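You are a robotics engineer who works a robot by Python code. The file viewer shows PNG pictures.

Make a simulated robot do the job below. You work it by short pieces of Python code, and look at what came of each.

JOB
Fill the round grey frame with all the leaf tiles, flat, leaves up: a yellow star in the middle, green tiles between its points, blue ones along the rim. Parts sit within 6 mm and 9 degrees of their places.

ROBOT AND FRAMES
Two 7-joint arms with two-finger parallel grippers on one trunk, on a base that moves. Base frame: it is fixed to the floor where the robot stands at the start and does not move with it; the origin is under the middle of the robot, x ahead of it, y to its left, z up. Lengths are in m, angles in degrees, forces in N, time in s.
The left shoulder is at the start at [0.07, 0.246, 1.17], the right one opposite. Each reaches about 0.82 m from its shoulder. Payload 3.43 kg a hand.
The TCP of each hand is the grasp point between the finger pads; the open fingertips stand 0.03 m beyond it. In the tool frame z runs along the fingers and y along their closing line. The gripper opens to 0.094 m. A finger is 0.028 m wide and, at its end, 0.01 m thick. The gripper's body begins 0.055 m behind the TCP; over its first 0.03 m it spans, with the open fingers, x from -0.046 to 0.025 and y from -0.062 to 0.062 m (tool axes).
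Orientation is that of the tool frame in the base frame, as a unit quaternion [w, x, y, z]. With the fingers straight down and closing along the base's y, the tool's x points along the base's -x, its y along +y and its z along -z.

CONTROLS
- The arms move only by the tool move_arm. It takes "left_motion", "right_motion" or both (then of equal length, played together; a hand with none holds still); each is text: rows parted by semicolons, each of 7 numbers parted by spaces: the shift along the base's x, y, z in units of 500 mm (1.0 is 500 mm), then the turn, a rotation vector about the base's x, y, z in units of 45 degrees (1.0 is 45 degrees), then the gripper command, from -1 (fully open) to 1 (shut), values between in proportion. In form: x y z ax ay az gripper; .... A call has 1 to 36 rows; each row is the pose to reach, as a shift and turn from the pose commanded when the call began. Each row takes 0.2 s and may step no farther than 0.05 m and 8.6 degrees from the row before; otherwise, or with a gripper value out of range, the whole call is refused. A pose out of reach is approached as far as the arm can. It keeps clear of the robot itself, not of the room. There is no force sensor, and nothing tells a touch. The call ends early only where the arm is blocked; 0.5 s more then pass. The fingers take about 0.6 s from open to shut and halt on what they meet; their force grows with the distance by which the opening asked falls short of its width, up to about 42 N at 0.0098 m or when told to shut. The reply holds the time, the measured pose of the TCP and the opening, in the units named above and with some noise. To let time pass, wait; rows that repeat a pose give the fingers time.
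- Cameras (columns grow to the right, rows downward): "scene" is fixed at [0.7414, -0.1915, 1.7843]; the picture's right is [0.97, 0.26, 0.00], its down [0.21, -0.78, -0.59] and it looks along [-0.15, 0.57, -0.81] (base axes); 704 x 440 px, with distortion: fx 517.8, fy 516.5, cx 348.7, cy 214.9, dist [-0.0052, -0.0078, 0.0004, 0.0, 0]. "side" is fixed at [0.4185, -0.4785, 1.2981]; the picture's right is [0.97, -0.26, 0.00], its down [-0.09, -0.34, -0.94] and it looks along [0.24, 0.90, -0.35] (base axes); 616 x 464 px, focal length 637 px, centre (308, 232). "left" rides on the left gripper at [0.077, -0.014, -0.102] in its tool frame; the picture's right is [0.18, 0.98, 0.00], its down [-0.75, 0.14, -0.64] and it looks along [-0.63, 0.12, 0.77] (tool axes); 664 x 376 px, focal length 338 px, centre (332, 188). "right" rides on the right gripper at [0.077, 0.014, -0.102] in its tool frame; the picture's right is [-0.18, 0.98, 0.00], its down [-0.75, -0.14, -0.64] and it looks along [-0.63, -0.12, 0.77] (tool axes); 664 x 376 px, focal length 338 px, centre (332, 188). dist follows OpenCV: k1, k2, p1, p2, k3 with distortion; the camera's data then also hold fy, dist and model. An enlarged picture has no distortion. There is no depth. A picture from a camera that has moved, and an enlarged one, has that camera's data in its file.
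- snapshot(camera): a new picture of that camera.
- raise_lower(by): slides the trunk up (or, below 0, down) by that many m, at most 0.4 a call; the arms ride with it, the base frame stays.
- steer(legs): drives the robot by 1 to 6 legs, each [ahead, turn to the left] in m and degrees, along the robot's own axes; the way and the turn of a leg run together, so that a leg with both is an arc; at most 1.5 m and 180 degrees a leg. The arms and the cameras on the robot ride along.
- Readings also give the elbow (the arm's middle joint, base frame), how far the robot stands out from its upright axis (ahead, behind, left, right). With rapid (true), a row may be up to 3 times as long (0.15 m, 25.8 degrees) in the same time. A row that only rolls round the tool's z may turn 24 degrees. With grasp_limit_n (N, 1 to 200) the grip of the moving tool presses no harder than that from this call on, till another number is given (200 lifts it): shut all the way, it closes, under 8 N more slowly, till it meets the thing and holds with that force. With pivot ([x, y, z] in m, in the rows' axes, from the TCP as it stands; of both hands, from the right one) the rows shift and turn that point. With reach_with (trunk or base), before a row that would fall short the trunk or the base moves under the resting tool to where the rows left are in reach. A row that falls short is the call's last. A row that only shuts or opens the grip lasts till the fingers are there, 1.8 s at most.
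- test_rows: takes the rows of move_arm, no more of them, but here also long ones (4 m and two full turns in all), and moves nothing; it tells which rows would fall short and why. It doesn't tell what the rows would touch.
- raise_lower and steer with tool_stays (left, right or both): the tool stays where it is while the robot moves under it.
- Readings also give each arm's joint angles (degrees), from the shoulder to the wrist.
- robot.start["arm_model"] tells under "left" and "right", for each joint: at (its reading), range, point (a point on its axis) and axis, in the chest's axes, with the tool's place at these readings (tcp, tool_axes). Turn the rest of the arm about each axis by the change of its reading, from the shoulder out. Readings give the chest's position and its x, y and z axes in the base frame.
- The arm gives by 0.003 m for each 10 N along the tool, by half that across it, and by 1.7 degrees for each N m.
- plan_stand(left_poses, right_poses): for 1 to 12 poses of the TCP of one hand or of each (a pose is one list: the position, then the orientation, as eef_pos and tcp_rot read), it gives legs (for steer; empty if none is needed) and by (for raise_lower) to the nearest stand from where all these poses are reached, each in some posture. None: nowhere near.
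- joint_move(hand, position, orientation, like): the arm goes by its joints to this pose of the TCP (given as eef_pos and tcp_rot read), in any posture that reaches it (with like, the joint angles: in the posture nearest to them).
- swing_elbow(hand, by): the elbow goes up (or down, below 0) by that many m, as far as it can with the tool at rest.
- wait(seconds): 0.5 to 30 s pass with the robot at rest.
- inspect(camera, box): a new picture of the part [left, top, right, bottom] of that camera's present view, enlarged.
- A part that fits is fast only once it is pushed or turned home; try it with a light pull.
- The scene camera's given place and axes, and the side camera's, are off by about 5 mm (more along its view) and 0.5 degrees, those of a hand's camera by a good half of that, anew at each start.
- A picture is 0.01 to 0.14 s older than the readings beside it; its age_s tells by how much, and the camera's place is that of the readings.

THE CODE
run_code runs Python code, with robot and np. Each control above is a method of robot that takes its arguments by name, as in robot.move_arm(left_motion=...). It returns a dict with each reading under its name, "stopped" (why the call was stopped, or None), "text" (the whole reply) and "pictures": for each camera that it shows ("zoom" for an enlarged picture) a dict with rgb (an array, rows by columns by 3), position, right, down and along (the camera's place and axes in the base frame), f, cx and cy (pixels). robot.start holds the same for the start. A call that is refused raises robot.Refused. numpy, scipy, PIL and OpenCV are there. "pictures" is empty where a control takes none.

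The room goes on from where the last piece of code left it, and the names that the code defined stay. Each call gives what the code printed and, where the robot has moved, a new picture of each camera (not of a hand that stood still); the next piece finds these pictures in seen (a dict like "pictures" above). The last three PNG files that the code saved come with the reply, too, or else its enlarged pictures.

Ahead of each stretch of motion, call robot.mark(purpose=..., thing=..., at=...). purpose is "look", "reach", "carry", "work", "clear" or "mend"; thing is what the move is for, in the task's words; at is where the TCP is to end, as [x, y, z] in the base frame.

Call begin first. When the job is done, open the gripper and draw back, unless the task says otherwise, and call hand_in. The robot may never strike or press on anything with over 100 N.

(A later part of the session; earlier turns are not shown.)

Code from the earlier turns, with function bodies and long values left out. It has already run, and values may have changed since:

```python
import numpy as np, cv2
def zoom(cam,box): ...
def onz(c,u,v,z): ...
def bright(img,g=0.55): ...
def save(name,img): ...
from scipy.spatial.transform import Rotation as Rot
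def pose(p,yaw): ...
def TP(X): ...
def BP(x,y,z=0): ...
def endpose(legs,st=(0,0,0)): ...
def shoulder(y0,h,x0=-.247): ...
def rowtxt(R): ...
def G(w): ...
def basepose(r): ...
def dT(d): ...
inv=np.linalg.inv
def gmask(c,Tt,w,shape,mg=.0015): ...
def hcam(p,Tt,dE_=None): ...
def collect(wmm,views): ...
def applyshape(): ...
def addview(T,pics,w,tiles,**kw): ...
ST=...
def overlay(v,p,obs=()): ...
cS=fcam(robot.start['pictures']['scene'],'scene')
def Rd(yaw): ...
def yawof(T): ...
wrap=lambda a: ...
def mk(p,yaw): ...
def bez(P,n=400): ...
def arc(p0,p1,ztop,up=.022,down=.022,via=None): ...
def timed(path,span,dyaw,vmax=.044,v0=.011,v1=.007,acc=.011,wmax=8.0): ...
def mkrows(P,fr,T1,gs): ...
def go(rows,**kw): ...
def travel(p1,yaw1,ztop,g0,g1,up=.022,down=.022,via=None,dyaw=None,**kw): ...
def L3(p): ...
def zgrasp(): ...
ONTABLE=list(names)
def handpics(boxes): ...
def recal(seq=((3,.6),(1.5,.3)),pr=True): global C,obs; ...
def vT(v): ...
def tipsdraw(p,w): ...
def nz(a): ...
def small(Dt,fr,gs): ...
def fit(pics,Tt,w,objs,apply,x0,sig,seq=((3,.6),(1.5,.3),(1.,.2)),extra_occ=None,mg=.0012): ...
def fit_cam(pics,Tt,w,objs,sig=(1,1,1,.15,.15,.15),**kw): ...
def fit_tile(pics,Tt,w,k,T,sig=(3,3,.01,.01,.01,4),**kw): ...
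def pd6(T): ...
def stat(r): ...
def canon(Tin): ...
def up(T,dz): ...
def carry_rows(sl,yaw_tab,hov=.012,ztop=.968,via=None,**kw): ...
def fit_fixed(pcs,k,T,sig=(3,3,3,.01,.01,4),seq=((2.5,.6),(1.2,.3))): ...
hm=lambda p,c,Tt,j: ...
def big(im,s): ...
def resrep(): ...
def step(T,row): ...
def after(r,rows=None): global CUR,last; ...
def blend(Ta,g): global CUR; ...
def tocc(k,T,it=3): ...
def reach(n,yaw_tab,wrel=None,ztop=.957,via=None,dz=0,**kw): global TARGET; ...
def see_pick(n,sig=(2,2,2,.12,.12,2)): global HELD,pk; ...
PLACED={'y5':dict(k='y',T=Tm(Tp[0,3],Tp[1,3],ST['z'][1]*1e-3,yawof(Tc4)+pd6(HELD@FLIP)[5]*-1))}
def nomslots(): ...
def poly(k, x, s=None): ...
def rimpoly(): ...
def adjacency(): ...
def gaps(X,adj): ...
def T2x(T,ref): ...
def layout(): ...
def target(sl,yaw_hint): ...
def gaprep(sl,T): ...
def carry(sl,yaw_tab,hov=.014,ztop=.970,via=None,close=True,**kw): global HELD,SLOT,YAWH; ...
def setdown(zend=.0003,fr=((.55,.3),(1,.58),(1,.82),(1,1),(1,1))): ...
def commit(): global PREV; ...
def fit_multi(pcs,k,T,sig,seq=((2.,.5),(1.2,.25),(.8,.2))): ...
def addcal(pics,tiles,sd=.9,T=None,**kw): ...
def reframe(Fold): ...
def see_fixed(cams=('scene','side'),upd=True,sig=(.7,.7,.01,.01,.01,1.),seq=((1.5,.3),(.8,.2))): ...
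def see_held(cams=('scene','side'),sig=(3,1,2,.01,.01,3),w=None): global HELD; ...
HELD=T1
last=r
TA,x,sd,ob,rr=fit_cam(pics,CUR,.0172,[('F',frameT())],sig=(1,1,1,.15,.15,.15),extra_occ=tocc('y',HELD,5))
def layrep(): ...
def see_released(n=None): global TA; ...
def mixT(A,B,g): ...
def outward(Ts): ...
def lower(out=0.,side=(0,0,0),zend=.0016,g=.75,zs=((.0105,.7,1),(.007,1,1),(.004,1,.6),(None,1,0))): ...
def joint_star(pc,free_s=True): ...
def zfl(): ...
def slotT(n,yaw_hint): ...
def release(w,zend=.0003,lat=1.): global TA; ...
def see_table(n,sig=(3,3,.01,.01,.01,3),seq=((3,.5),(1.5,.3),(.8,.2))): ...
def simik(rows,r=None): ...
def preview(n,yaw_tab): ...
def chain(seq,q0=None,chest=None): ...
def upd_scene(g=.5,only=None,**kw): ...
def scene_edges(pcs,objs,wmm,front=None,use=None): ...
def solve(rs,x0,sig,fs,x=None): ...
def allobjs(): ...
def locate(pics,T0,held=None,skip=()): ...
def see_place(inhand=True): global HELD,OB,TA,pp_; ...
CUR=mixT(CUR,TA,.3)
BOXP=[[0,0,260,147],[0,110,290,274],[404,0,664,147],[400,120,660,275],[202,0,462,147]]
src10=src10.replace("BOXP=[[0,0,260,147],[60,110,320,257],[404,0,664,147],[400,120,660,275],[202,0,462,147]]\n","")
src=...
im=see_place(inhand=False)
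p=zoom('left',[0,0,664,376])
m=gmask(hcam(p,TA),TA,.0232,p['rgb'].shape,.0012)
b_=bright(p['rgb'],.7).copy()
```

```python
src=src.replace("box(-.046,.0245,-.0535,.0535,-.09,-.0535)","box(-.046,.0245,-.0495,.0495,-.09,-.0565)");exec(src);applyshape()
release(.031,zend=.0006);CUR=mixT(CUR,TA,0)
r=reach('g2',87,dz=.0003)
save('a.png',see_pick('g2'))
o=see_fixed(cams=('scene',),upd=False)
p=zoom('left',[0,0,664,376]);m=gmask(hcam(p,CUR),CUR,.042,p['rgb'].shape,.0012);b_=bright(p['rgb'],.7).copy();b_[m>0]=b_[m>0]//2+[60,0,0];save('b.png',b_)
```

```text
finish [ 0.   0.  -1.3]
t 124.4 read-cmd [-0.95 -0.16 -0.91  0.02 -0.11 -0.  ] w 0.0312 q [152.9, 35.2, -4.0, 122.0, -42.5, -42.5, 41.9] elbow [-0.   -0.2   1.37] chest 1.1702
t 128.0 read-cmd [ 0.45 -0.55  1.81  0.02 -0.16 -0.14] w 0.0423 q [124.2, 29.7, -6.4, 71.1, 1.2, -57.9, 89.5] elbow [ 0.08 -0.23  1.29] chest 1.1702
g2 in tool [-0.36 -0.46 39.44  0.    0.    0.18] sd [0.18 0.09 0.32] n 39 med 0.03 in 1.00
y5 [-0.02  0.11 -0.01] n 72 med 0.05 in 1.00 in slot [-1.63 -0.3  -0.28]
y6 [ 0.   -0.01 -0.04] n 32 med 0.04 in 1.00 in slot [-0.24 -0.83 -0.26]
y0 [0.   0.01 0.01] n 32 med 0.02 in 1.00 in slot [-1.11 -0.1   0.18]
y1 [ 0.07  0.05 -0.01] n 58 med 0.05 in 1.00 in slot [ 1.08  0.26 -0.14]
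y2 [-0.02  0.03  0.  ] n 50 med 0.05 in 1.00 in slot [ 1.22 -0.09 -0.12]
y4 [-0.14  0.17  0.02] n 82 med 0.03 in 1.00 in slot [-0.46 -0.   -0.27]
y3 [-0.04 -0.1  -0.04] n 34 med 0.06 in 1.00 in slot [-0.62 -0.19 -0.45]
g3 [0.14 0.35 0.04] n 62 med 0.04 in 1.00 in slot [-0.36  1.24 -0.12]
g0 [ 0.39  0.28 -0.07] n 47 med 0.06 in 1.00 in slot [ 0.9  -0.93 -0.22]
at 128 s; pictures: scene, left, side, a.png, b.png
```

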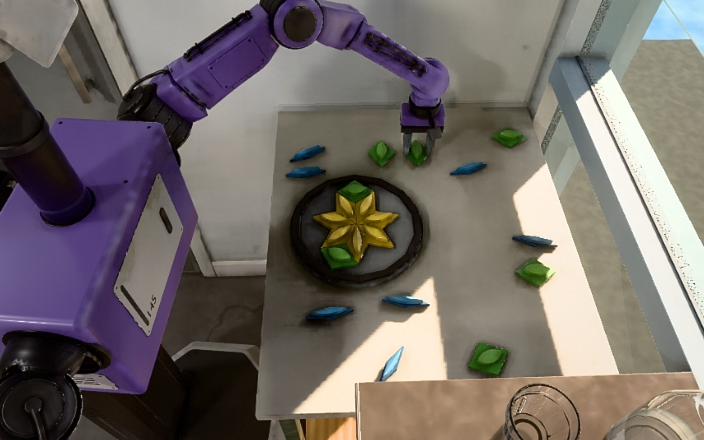

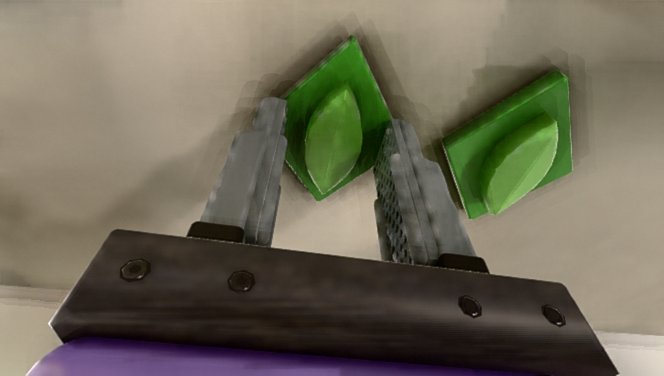

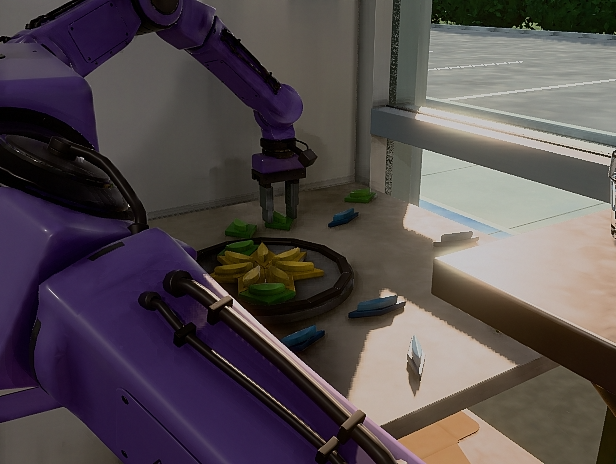

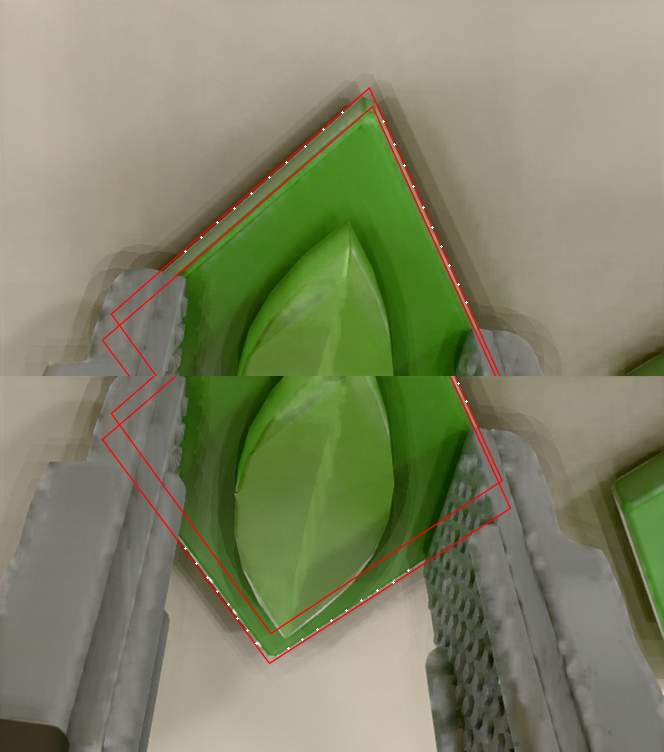

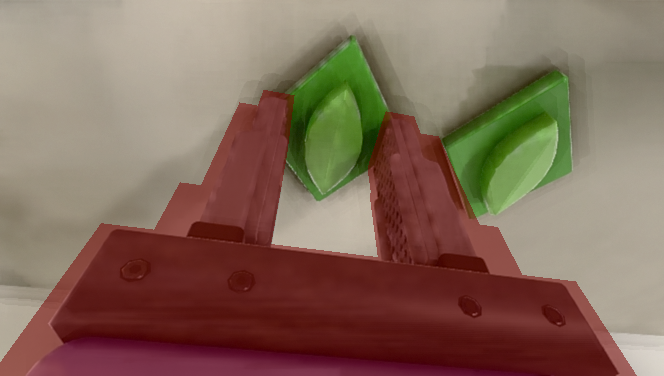

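```python
PLACED['g0']['T']=PLACED['g0']['T']@dT([.3,.2,0,0,0,0]);PLACED['g3']['T']=PLACED['g3']['T']@dT([.08,.2,0,0,0,0])
r=carry('g2',103,out=.0008)
save('a.png',see_place())
```

```text
t 130.3 read-cmd [ 0.81 -0.36  1.31  0.02 -0.16 -0.14] w 0.0233 q [124.4, 29.6, -6.5, 71.2, 1.2, -57.9, 89.5] elbow [ 0.08 -0.23  1.29] chest 1.1702
t 133.6 read-cmd [ 1.27 -0.22 -0.65 -0.04  0.16  0.02] w 0.0233 q [159.4, -1.8, 3.9, 141.2, 6.4, -20.9, 117.1] elbow [-0.03 -0.37  1.43] chest 1.1707
in hand [-0.35 -0.27 39.41 -0.   -0.   -0.04] shift [-0.01 -0.07  0.03  0.   -0.    0.04] n 32 med 0.01 in 1.00
locate [-1.12  0.37  0.48  0.01 -0.03 -0.04] sd [0.19 0.2  0.4 ] n 86 med 0.11 in 0.87 {'y5': (3, 0.48), 'y6': (23, 0.09), 'g3': (17, 0.12), 'F': (11, 0.09), 'y0': (16, 0.32), 'g0': (3, 0.43), 'y2': (13, 0.08)}
actual-cmd [-0.36  0.23  0.1  -0.01  0.07 -0.03]
tile in target [ 0.3   0.97 13.93  0.01  0.07  0.07] {'y1.0': [1.5, 1.4], 'y2.1': [1.9, 1.8]}
at 134 s; pictures: scene, left, side, a.png
```

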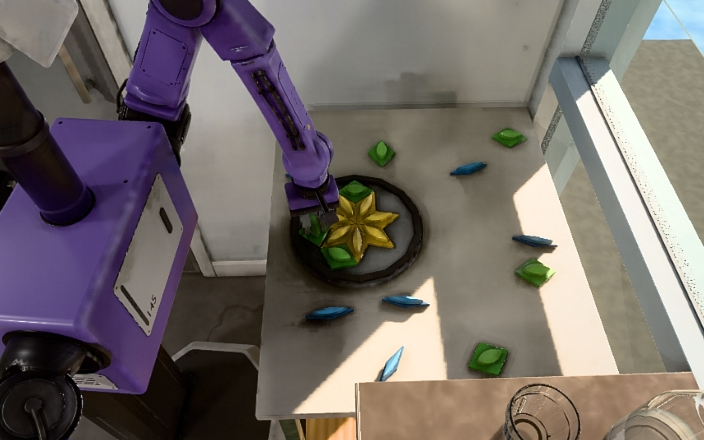

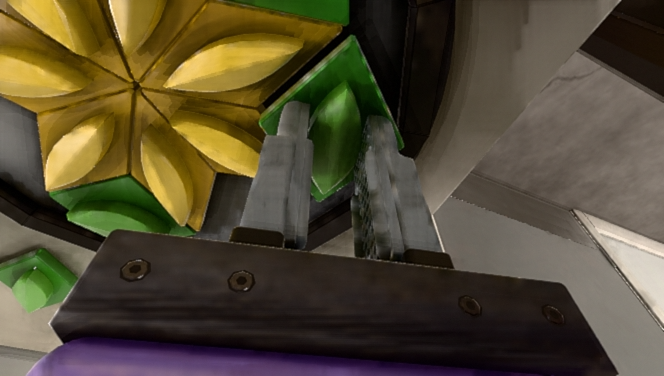

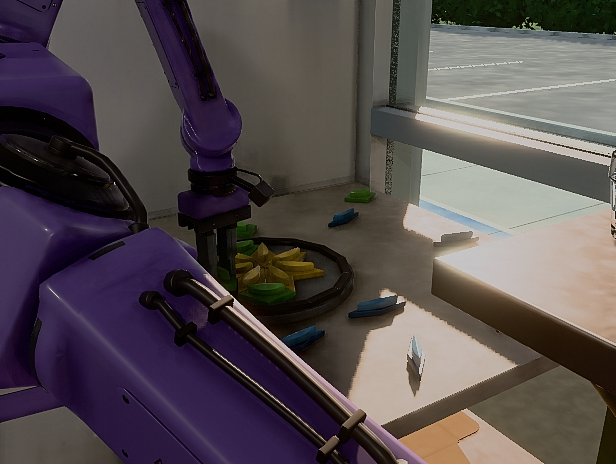

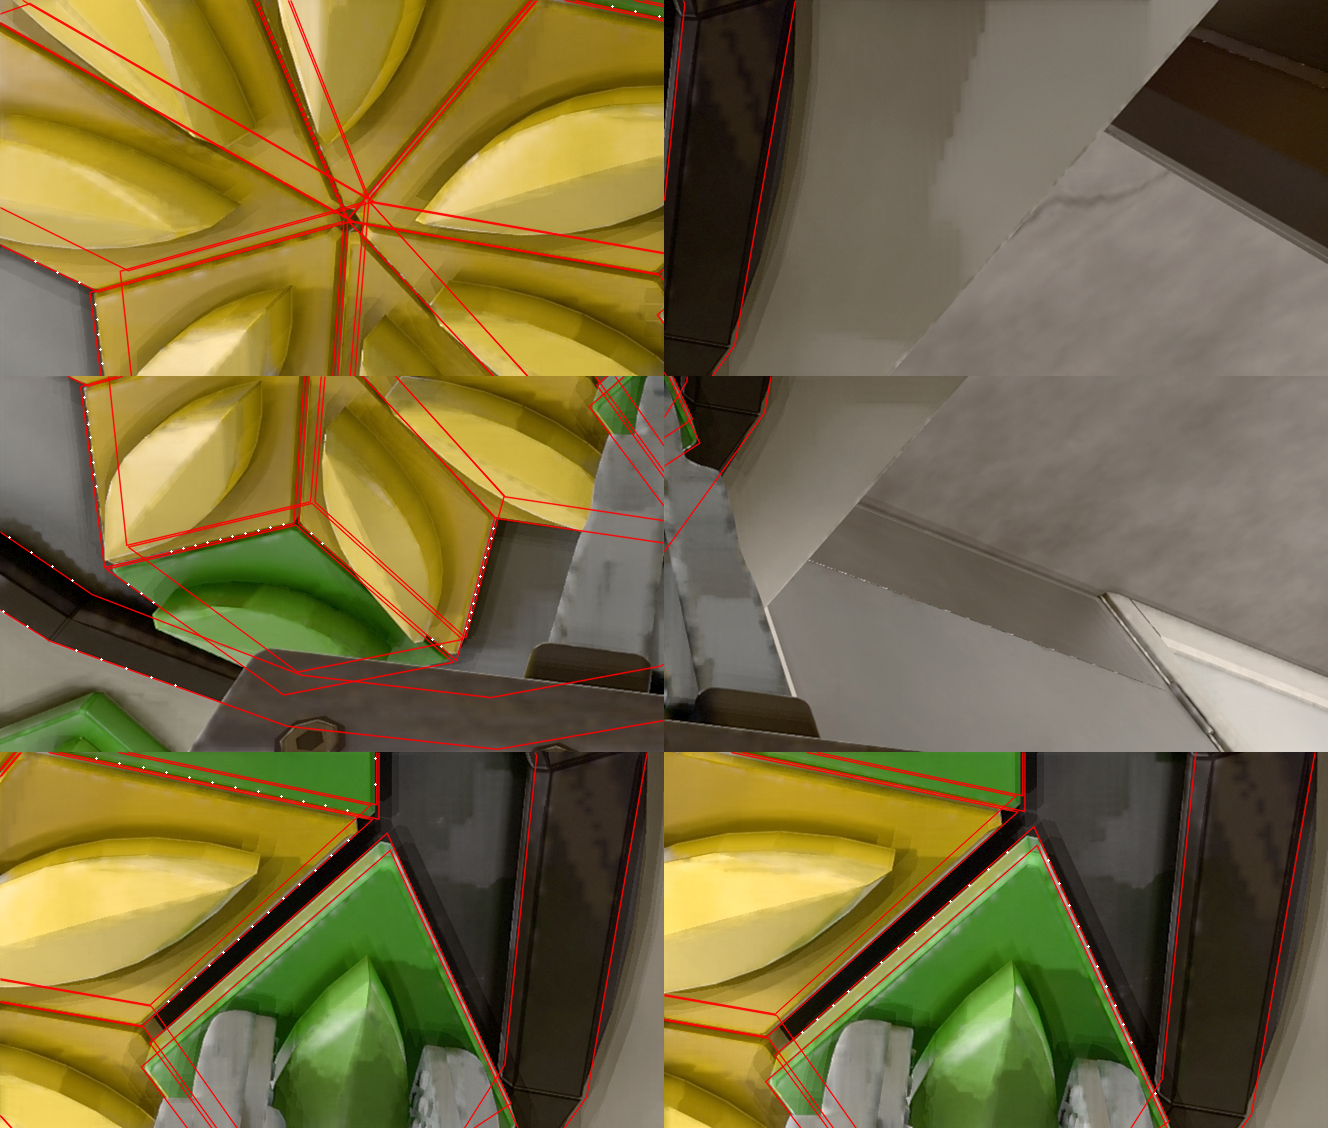

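```python
r=lower(out=.0006,g=.85)
im=see_place(inhand=False);save('a.png',im[752:])
```

```text
rows mm [[0.3, -0.0, -3.4], [0.4, -0.1, -6.9], [0.6, 0.1, -10.4], [0.9, 0.2, -13.1]] -0.06
t 134.7 read-cmd [-1.08 -0.25 -0.88 -0.04  0.16 -0.05] w 0.0233 q [156.0, -1.9, 3.6, 140.6, 5.7, -17.8, 115.9] elbow [-0.01 -0.38  1.42] chest 1.1707
locate [-0.96  1.09  0.85 -0.07  0.04  0.03] sd [0.16 0.2  0.41] n 65 med 0.05 in 0.91 {'y6': (19, 0.08), 'g3': (21, 0.05), 'F': (9, 0.04), 'y0': (13, 0.07), 'g0': (3, 0.53)}
actual-cmd [-1.61  0.94  0.33 -0.09  0.13  0.01]
tile in target [ 1.25  0.8   0.57  0.09  0.13 -0.03] {'y1.0': [0.7, 0.7], 'y2.1': [2.3, 2.3]}
at 135 s; pictures: scene, left, side, a.png
```

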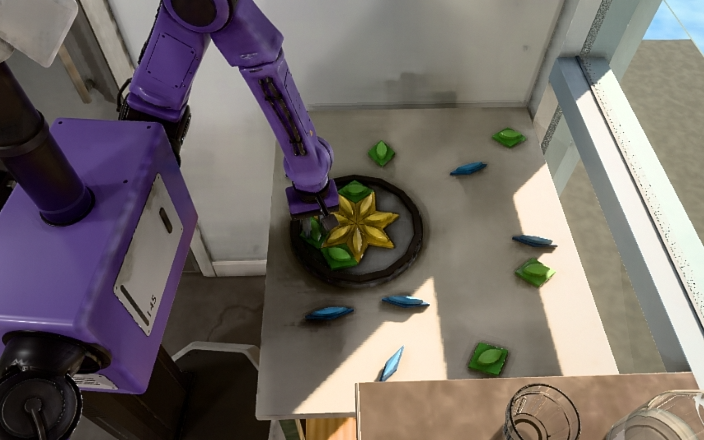

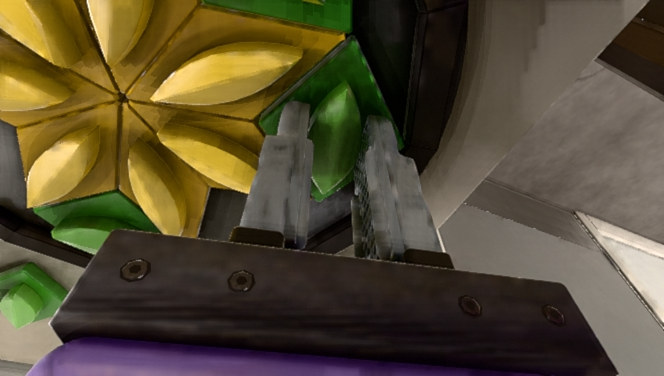

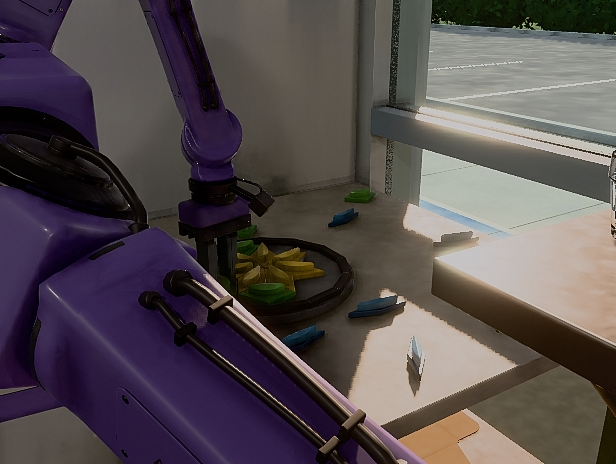

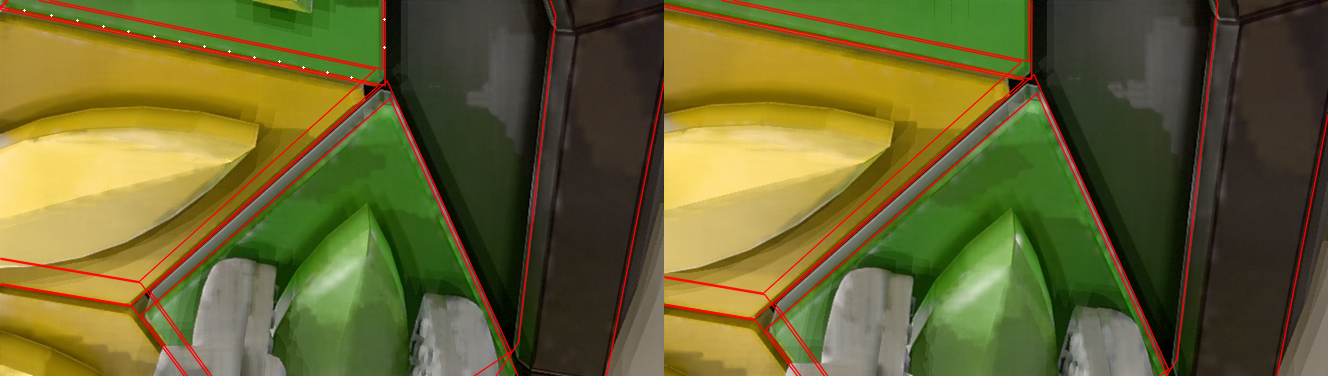

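```python
release(.031,zend=.0006)
TA,OB=locate(handpics(BOXP),TA,skip=('g2',));T_=TA@HELD;print('final',pd6(inv(PLACED['g2']['T'])@T_));commit()
r=reach('g1',87,dz=.0005)
save('a.png',see_pick('g1'))
o=see_fixed(cams=('scene',),upd=False);save('b.png',np.vstack([o[0],o[1][200:]]))
```

```text
finish [ 1.3 -0.7  0. ]
t 135.4 read-cmd [ 0.32  0.33  1.02 -0.    0.   -0.05] w 0.0313 q [155.8, -2.1, 3.9, 140.2, 6.0, -18.0, 116.2] elbow [-0.01 -0.38  1.42] chest 1.1707
locate [ 0.71 -0.06  0.2   0.02 -0.03  0.07] sd [0.17 0.18 0.41] n 59 med 0.05 in 0.97 {'g3': (22, 0.02), 'F': (9, 0.12), 'y6': (17, 0.16), 'g0': (3, 0.44), 'y2': (8, 0.05)}
final [-0.69 -0.07  0.37  0.07  0.1  -0.07]
t 138.3 read-cmd [-0.04 -0.54 -1.89 -0.07 -0.09 -0.1 ] w 0.0422 q [139.8, 31.8, -15.7, 94.8, -8.5, -44.8, 86.9] elbow [ 0.04 -0.21  1.34] chest 1.1692
g1 in tool [ 0.32  0.63 40.64  0.01  0.    0.34] sd [0.18 0.09 0.33] n 37 med 0.04 in 1.00
y5 [-0.02  0.11 -0.01] n 72 med 0.05 in 1.00 in slot [-1.63 -0.3  -0.28]
y6 [ 0.   -0.01 -0.05] n 32 med 0.04 in 1.00 in slot [-0.24 -0.83 -0.27]
y0 [0.   0.01 0.01] n 32 med 0.02 in 1.00 in slot [-1.11 -0.1   0.18]
y1 [-0.02  0.03  0.08] n 18 med 0.03 in 1.00 in slot [ 1.    0.24 -0.05]
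y2 -
y4 [-0.14  0.17  0.02] n 82 med 0.03 in 1.00 in slot [-0.45  0.   -0.28]
y3 [-0.04 -0.09 -0.05] n 34 med 0.05 in 1.00 in slot [-0.62 -0.19 -0.46]
g3 [0.06 0.15 0.04] n 62 med 0.03 in 1.00 in slot [-0.36  1.24 -0.13]
g0 [ 0.09  0.07 -0.07] n 48 med 0.05 in 1.00 in slot [ 0.89 -0.93 -0.22]
g2 [0.12 0.16 0.36] n 53 med 0.05 in 1.00 in slot [-0.54 -0.76  0.19]
at 138 s; pictures: scene, left, side, a.png, b.png
```

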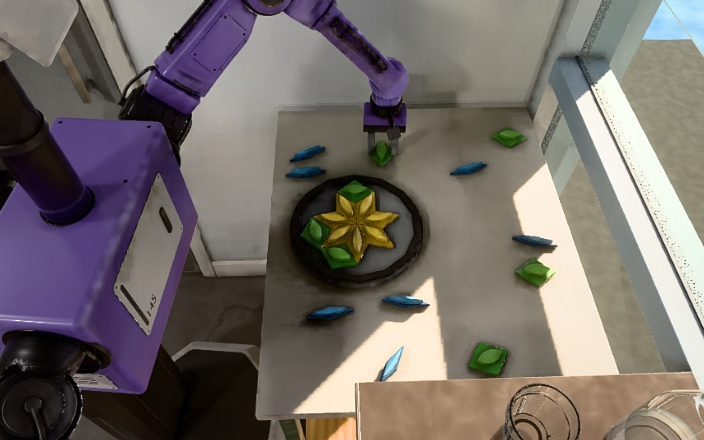

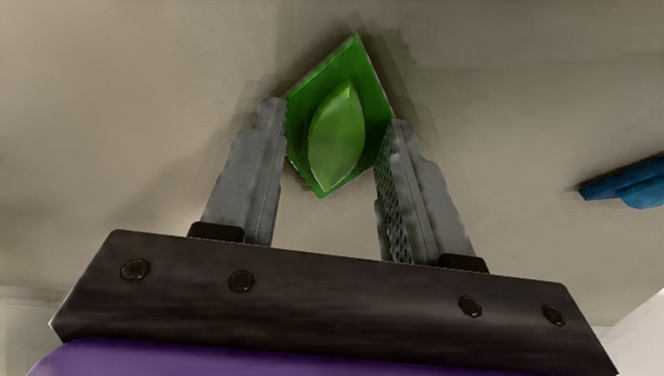

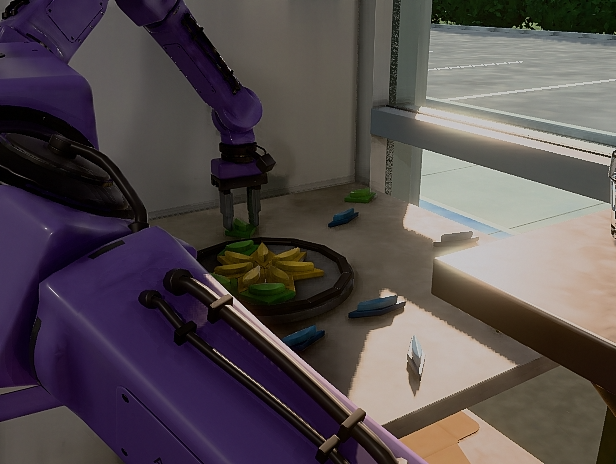

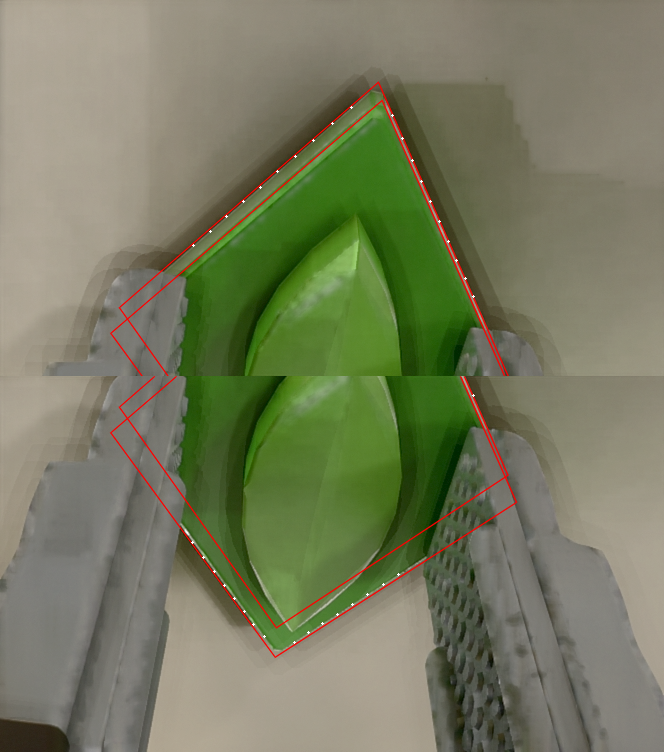

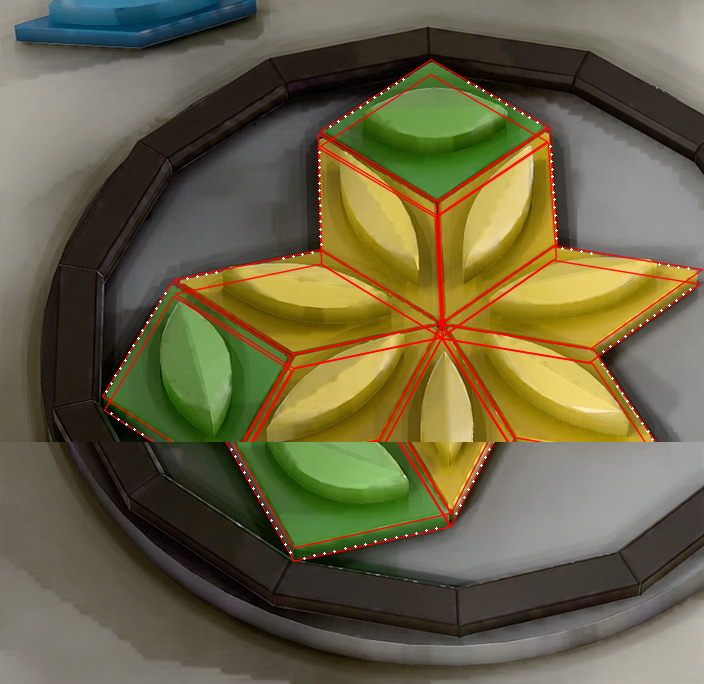

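```python
PLACED['g2']['T']=PLACED['g2']['T']@dT([.08,.1,0,0,0,.25])
r=carry('g1',52,out=.0008)
save('a.png',see_place())
```

```text
t 140.2 read-cmd [ 0.01 -0.32 -1.39  0.02 -0.16 -0.1 ] w 0.0235 q [139.7, 31.8, -15.7, 94.8, -8.5, -44.7, 86.8] elbow [ 0.04 -0.21  1.34] chest 1.1692
t 142.9 read-cmd [-0.06  0.39 -1.15 -0.03 -0.16  0.19] w 0.0234 q [160.7, 16.4, -9.1, 138.2, -26.7, -26.5, 80.5] elbow [-0.02 -0.28  1.42] chest 1.1688
in hand [ 0.22 -0.2  40.17 -0.   -0.    0.12] shift [ 0.1   0.    0.47  0.   -0.   -0.12] n 32 med 0.02 in 1.00
locate [-0.77  0.08  0.68 -0.01 -0.04  0.11] sd [0.24 0.22 0.41] n 83 med 0.13 in 0.82 {'y5': (23, 0.11), 'y4': (3, 0.4), 'F': (17, 0.05), 'y6': (4, 0.27), 'g0': (14, 0.67), 'y1': (13, 0.01), 'g2': (9, 0.15)}
actual-cmd [-0.81  0.31 -0.01 -0.03 -0.14  0.22]
tile in target [ 1.    1.14 14.47  0.03 -0.14 -0.34] {'y0.0': [0.9, 1.4], 'y1.1': [2.3, 2.5]}
at 143 s; pictures: scene, left, side, a.png
```

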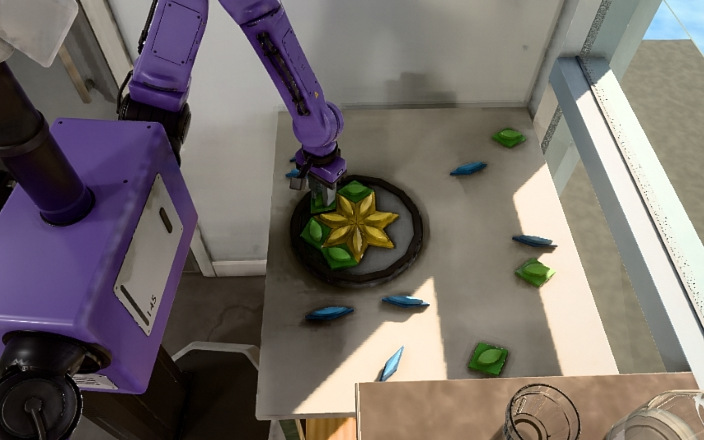

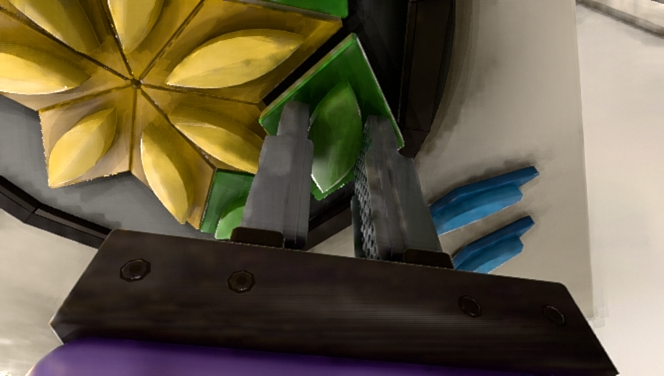

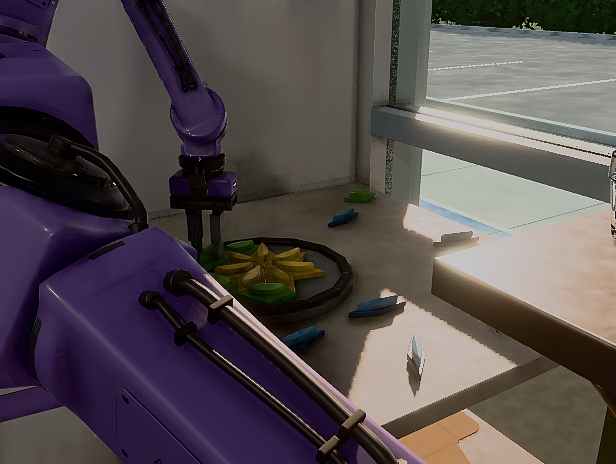

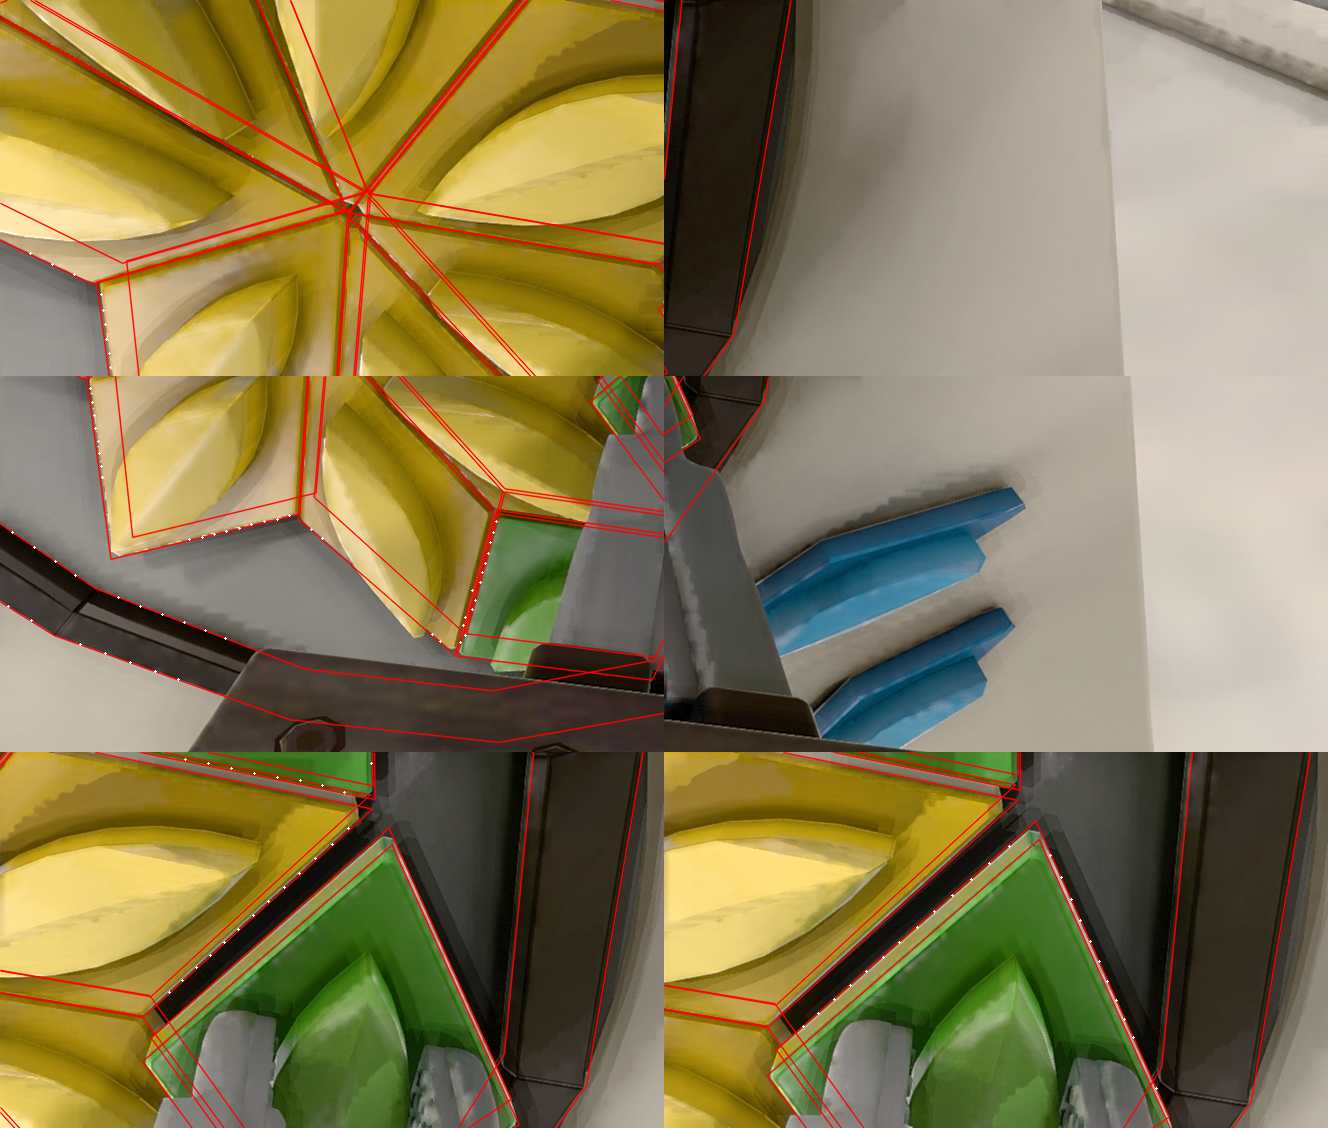

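```python
r=lower(out=.0007,g=.85)
im=see_place(inhand=False);save('a.png',im[752:])
```

```text
rows mm [[0.0, -0.7, -4.0], [0.0, -0.9, -7.5], [0.3, -1.1, -11.0], [0.7, -1.2, -13.7]] 0.31
t 144.3 read-cmd [-1.28  0.32  0.58 -0.06 -0.32  0.09] w 0.0234 q [157.0, 15.6, -8.8, 137.5, -27.6, -23.1, 80.6] elbow [-0.01 -0.28  1.41] chest 1.1688
locate [-1.14 -0.32  0.55 -0.02 -0.06  0.02] sd [0.17 0.31 0.46] n 61 med 0.10 in 0.82 {'y5': (20, 0.07), 'g2': (17, 0.05), 'F': (13, 0.1), 'g0': (11, 0.43)}
actual-cmd [-1.91 -0.13  0.89 -0.05 -0.25  0.07]
tile in target [ 1.32 -0.37 -0.1   0.05 -0.25  0.12] {'y0.0': [-0.3, -0.1], 'y1.1': [1.4, 1.3]}
at 144 s; pictures: scene, left, side, a.png
```

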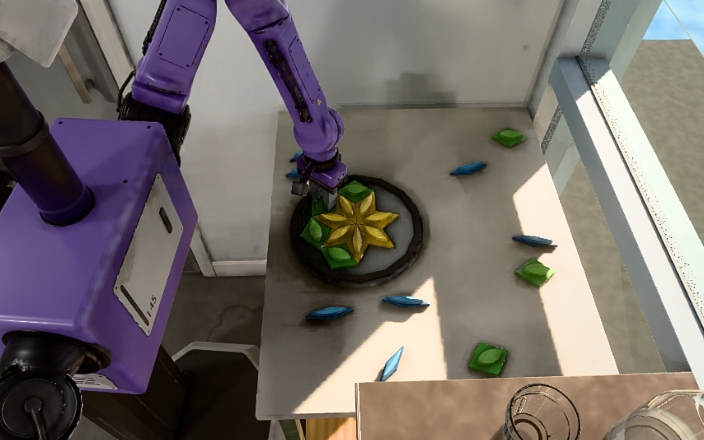

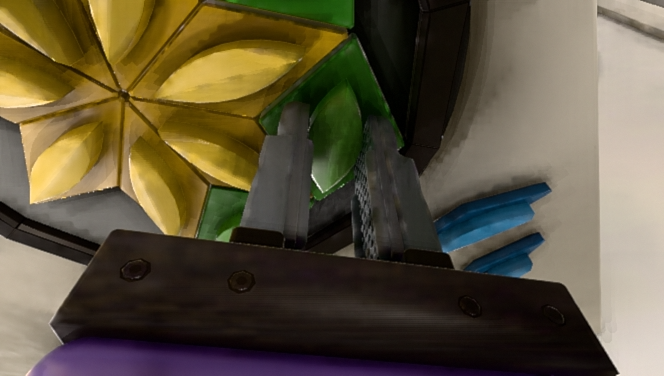

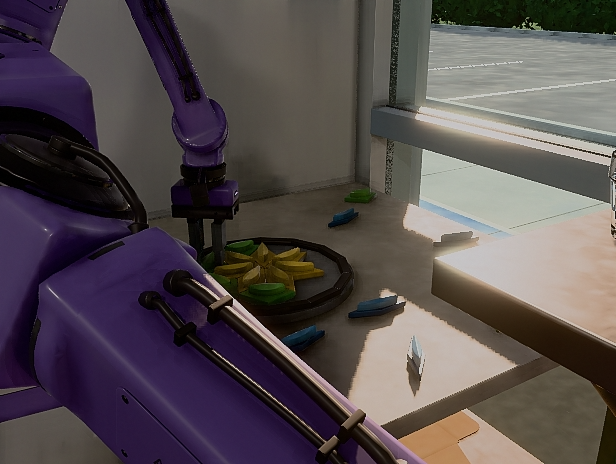

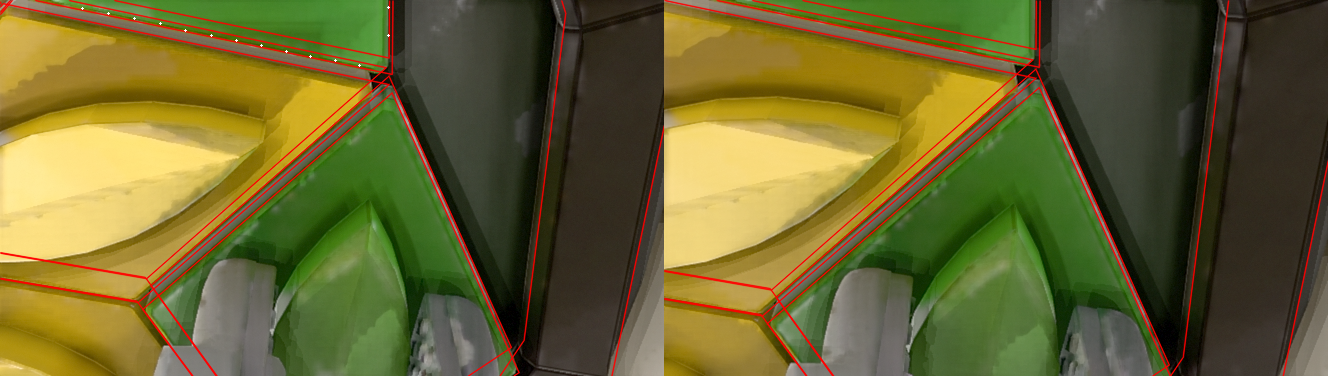

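```python
TA=TA@dT([0,.4,0,0,0,0])
release(.031,zend=.0006,lat=.8)
for xx,yy in[(-1.5,-.55),(-1.6,-.75),(-1.7,-.45)]:
    r=robot.plan_stand(left_poses=[pose(BP(xx,yy,1.0),197)])
    if r['legs'] is None: print(None);continue
    e=endpose(r['legs'],tuple(basepose(last)));print('room probe',TP([e[0],e[1],0])[:2],round(e[2]-16.6))
def chestat(x,y,h): return Rot.from_euler('z',h+16.6,degrees=True).as_matrix(),BP(x,y,1.17)
for n in ONTABLE: print(n,TP([*(ST['t_'+n][:2]*1e-3),0])[:2].round(3),round((ST['t_'+n][2]-16.6+90)%180-90),[round(float(np.linalg.norm(TP([*(ST['t_'+n][:2]*1e-3),0])[:2]-S)),3) for S in(shoulder(-.365,-53,-.245),shoulder(-.365,3,-.245))])
for n,s in sorted(nomslots().items()):
    if n not in PLACED and n!='g1': print('slot',n,round((s[2]-16.6+90)%180-90),[round(float(np.linalg.norm(TP([*s[:2],0])[:2]-S)),3) for S in(shoulder(-.365,-53,-.245),shoulder(-.365,3,-.245))])
p0=CUR[:3,3];pv=BP(.15,-.30,1.115);path=bez([p0,p0+[0,0,.08],pv]);dy=wrap(57+16.6-yawof(CUR));P,fr=timed(path,(100,399),dy,v0=.008,v1=.015)
rows=mkrows(P,fr,dict(dyaw=dy,R=Rd(yawof(CUR)+dy)),[G(.031)]*3+[G(.042)]*(len(P)-3));qq,el=simik(rows);print(qq,el[-1],robot.test_rows(left_motion=rowtxt(rows))['text'])
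chain([('g7',20),('sg4',26),('g6',-2),('sg6',-51),('g3',-5),('sg5',78)],qq,chestat(-.245,-.365,-53))
```

```text
finish [-0.4 -1.   0. ]
t 145.3 read-cmd [-0.77 -0.06  0.78 -0.06 -0.32  0.09] w 0.0311 q [157.0, 15.3, -8.6, 137.6, -27.6, -22.8, 80.7] elbow [-0.01 -0.28  1.42] chest 1.1688
room probe [-1.0947 -0.8085] -6
room probe [-1.244  -0.7936] -6
room probe [-1.3042 -0.6365] -6
g3 [ 0.582 -0.107] -5 [0.612, 0.77]
g6 [ 0.555 -0.491] -1 [0.603, 0.833]
g7 [ 0.425 -0.671] 20 [0.587, 0.827]
b1 [ 0.084 -0.15 ] 27 [0.152, 0.274]
b2 [ 0.081 -0.211] 7 [0.107, 0.285]
b3 [ 0.464 -0.209] 16 [0.475, 0.659]
b4 [ 0.573 -0.418] -15 [0.597, 0.818]
b5 [ 0.284 -0.552] -8 [0.403, 0.643]
b6 [ 0.135 -0.573] 8 [0.332, 0.56]
b7 [ 0.246 -0.681] 55 [0.48, 0.712]
slot b0 26 [0.151, 0.368]
slot b1 77 [0.119, 0.359]
slot b2 -51 [0.205, 0.441]
slot b3 0 [0.292, 0.532]
slot b4 52 [0.334, 0.572]
slot b5 -77 [0.318, 0.543]
slot b6 -25 [0.248, 0.457]
slot g4 26 [0.3, 0.54]
slot g5 77 [0.312, 0.545]
slot g6 -51 [0.273, 0.495]
[179. -17. -22. 127.  38. -70.  50.] [-0.1239 -0.4277  1.4485] left hand would fall short: row 5, 6, 7, 8 (row 5: the arm would meet the robot's body; short by 0.028 m and 1.0 degrees; another posture of the arm reaches the last pose; with reach_with the robot looks for a place from which the rows are in reach)
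  g7 20 [108.   1. -22.  50.  43. -73.  74.] elbow [ 0.18 -0.49  1.23] max y -0.35 min|j6| 68
 sg4 26 [151.  -7. -18. 133.  43. -29.  40.] elbow [ 0.07 -0.42  1.41] max y -0.42 min|j6| 29
  g6 -2 [106.  26. -21.  40.  37. -77.  36.] elbow [ 0.25 -0.39  1.21] max y -0.39 min|j6| 30
 sg6 -51 [162.  15. -41. 139.   8. -21. -39.] elbow [ 0.13 -0.3   1.42] max y -0.30 min|j6| 21
  g3 -5 [115.  64. -32.  33.  33. -81.  -0.] elbow [ 0.27 -0.2   1.2 ] max y -0.20 min|j6| 23
 sg5 78 [144.  -8. -34. 131.  62. -37.  67.] elbow [ 0.09 -0.44  1.39] max y -0.21 min|j6| 37
at 145 s; pictures: scene, left, side
```

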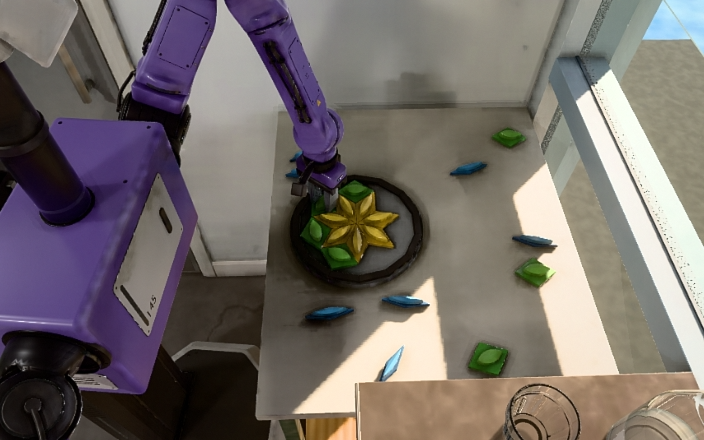

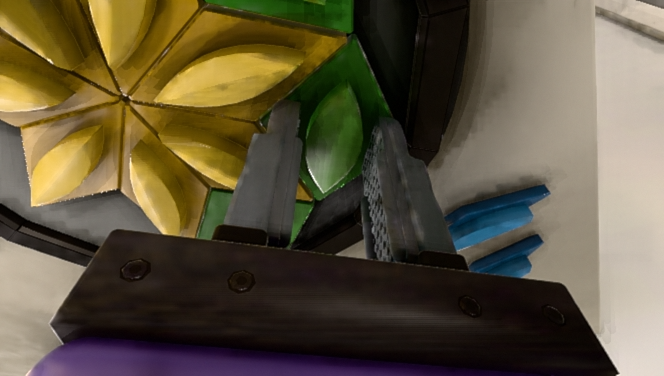

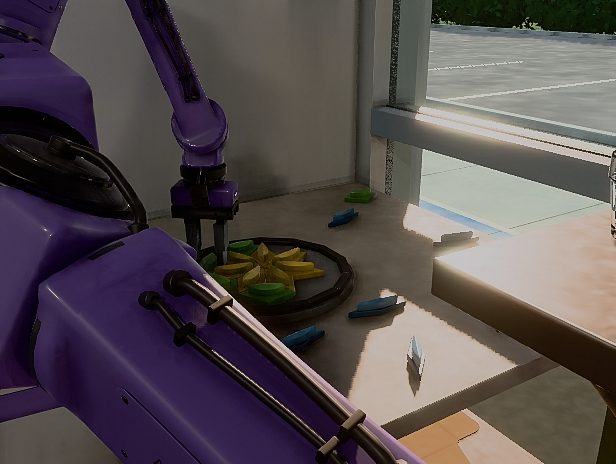

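```python
b=basepose(last);Rb=Rot.from_euler('z',b[2],degrees=True).as_matrix()
for xr,yr,z in[(.43,.16,1.12),(.44,.13,1.12),(.44,.13,1.11),(.45,.10,1.12)]:
    pv=np.r_[b[:2],0]+Rb@[xr,yr,z];path=bez([p0,p0+[0,0,.09],pv]);dy=wrap(62+16.6-yawof(CUR));P,fr=timed(path,(100,399),dy,v0=.008,v1=.015)
    rows=mkrows(P,fr,dict(dyaw=dy,R=Rd(yawof(CUR)+dy)),[G(.031)]*3+[G(.042)]*(len(P)-3));qq,el=simik(rows);print(xr,yr,z,qq,el[-1].round(2),robot.test_rows(left_motion=rowtxt(rows))['text'])
print(np.array([TP(p) for p in P]).round(3))
print('glass base/top',TP(onz(cS,541,415,1.15)),TP(onz(cS,503,425,1.15)),TP(onz(cS,503,425,1.2)))
```

```text
0.43 0.16 1.12 [175. -15.   7. 112.  36. -72.  88.] [-0.1  -0.43  1.44] left hand would fall short: row 4, 5, 6, 7, 8, 9 (row 4: the arm would meet the robot's body; short by 0.014 m and 1.0 degrees; another posture of the arm reaches the last pose; with reach_with the robot looks for a place from which the rows are in reach)
0.44 0.13 1.12 [172. -12.  12. 108.  31. -72.  96.] [-0.09 -0.42  1.44] left hand would fall short: row 5, 6, 7, 8, 9, 10 (row 5: the arm would meet the robot's body; short by 0.044 m and 2.0 degrees; another posture of the arm reaches the last pose; with reach_with the robot looks for a place from which the rows are in reach)
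0.44 0.13 1.11 [171. -11.  13. 109.  29. -70.  96.] [-0.08 -0.42  1.44] every row is in reach
0.45 0.1 1.12 [169. -12.  16. 104.  29. -73. 102.] [-0.08 -0.43  1.44] every row is in reach
[[ 0.123 -0.321  0.93 ]
 [ 0.126 -0.327  0.95 ]
 [ 0.132 -0.341  0.976]
 [ 0.142 -0.365  1.005]
 [ 0.154 -0.393  1.031]
 [ 0.166 -0.424  1.054]
 [ 0.179 -0.454  1.074]
 [ 0.19  -0.48   1.09 ]
 [ 0.2   -0.502  1.103]
 [ 0.207 -0.52   1.113]
 [ 0.213 -0.534  1.12 ]]
glass base/top [ 0.3913 -0.8478  1.15  ] [ 0.3444 -0.8578  1.15  ] [ 0.3299 -0.8701  1.2   ]
at 145 s; pictures: scene, side
```

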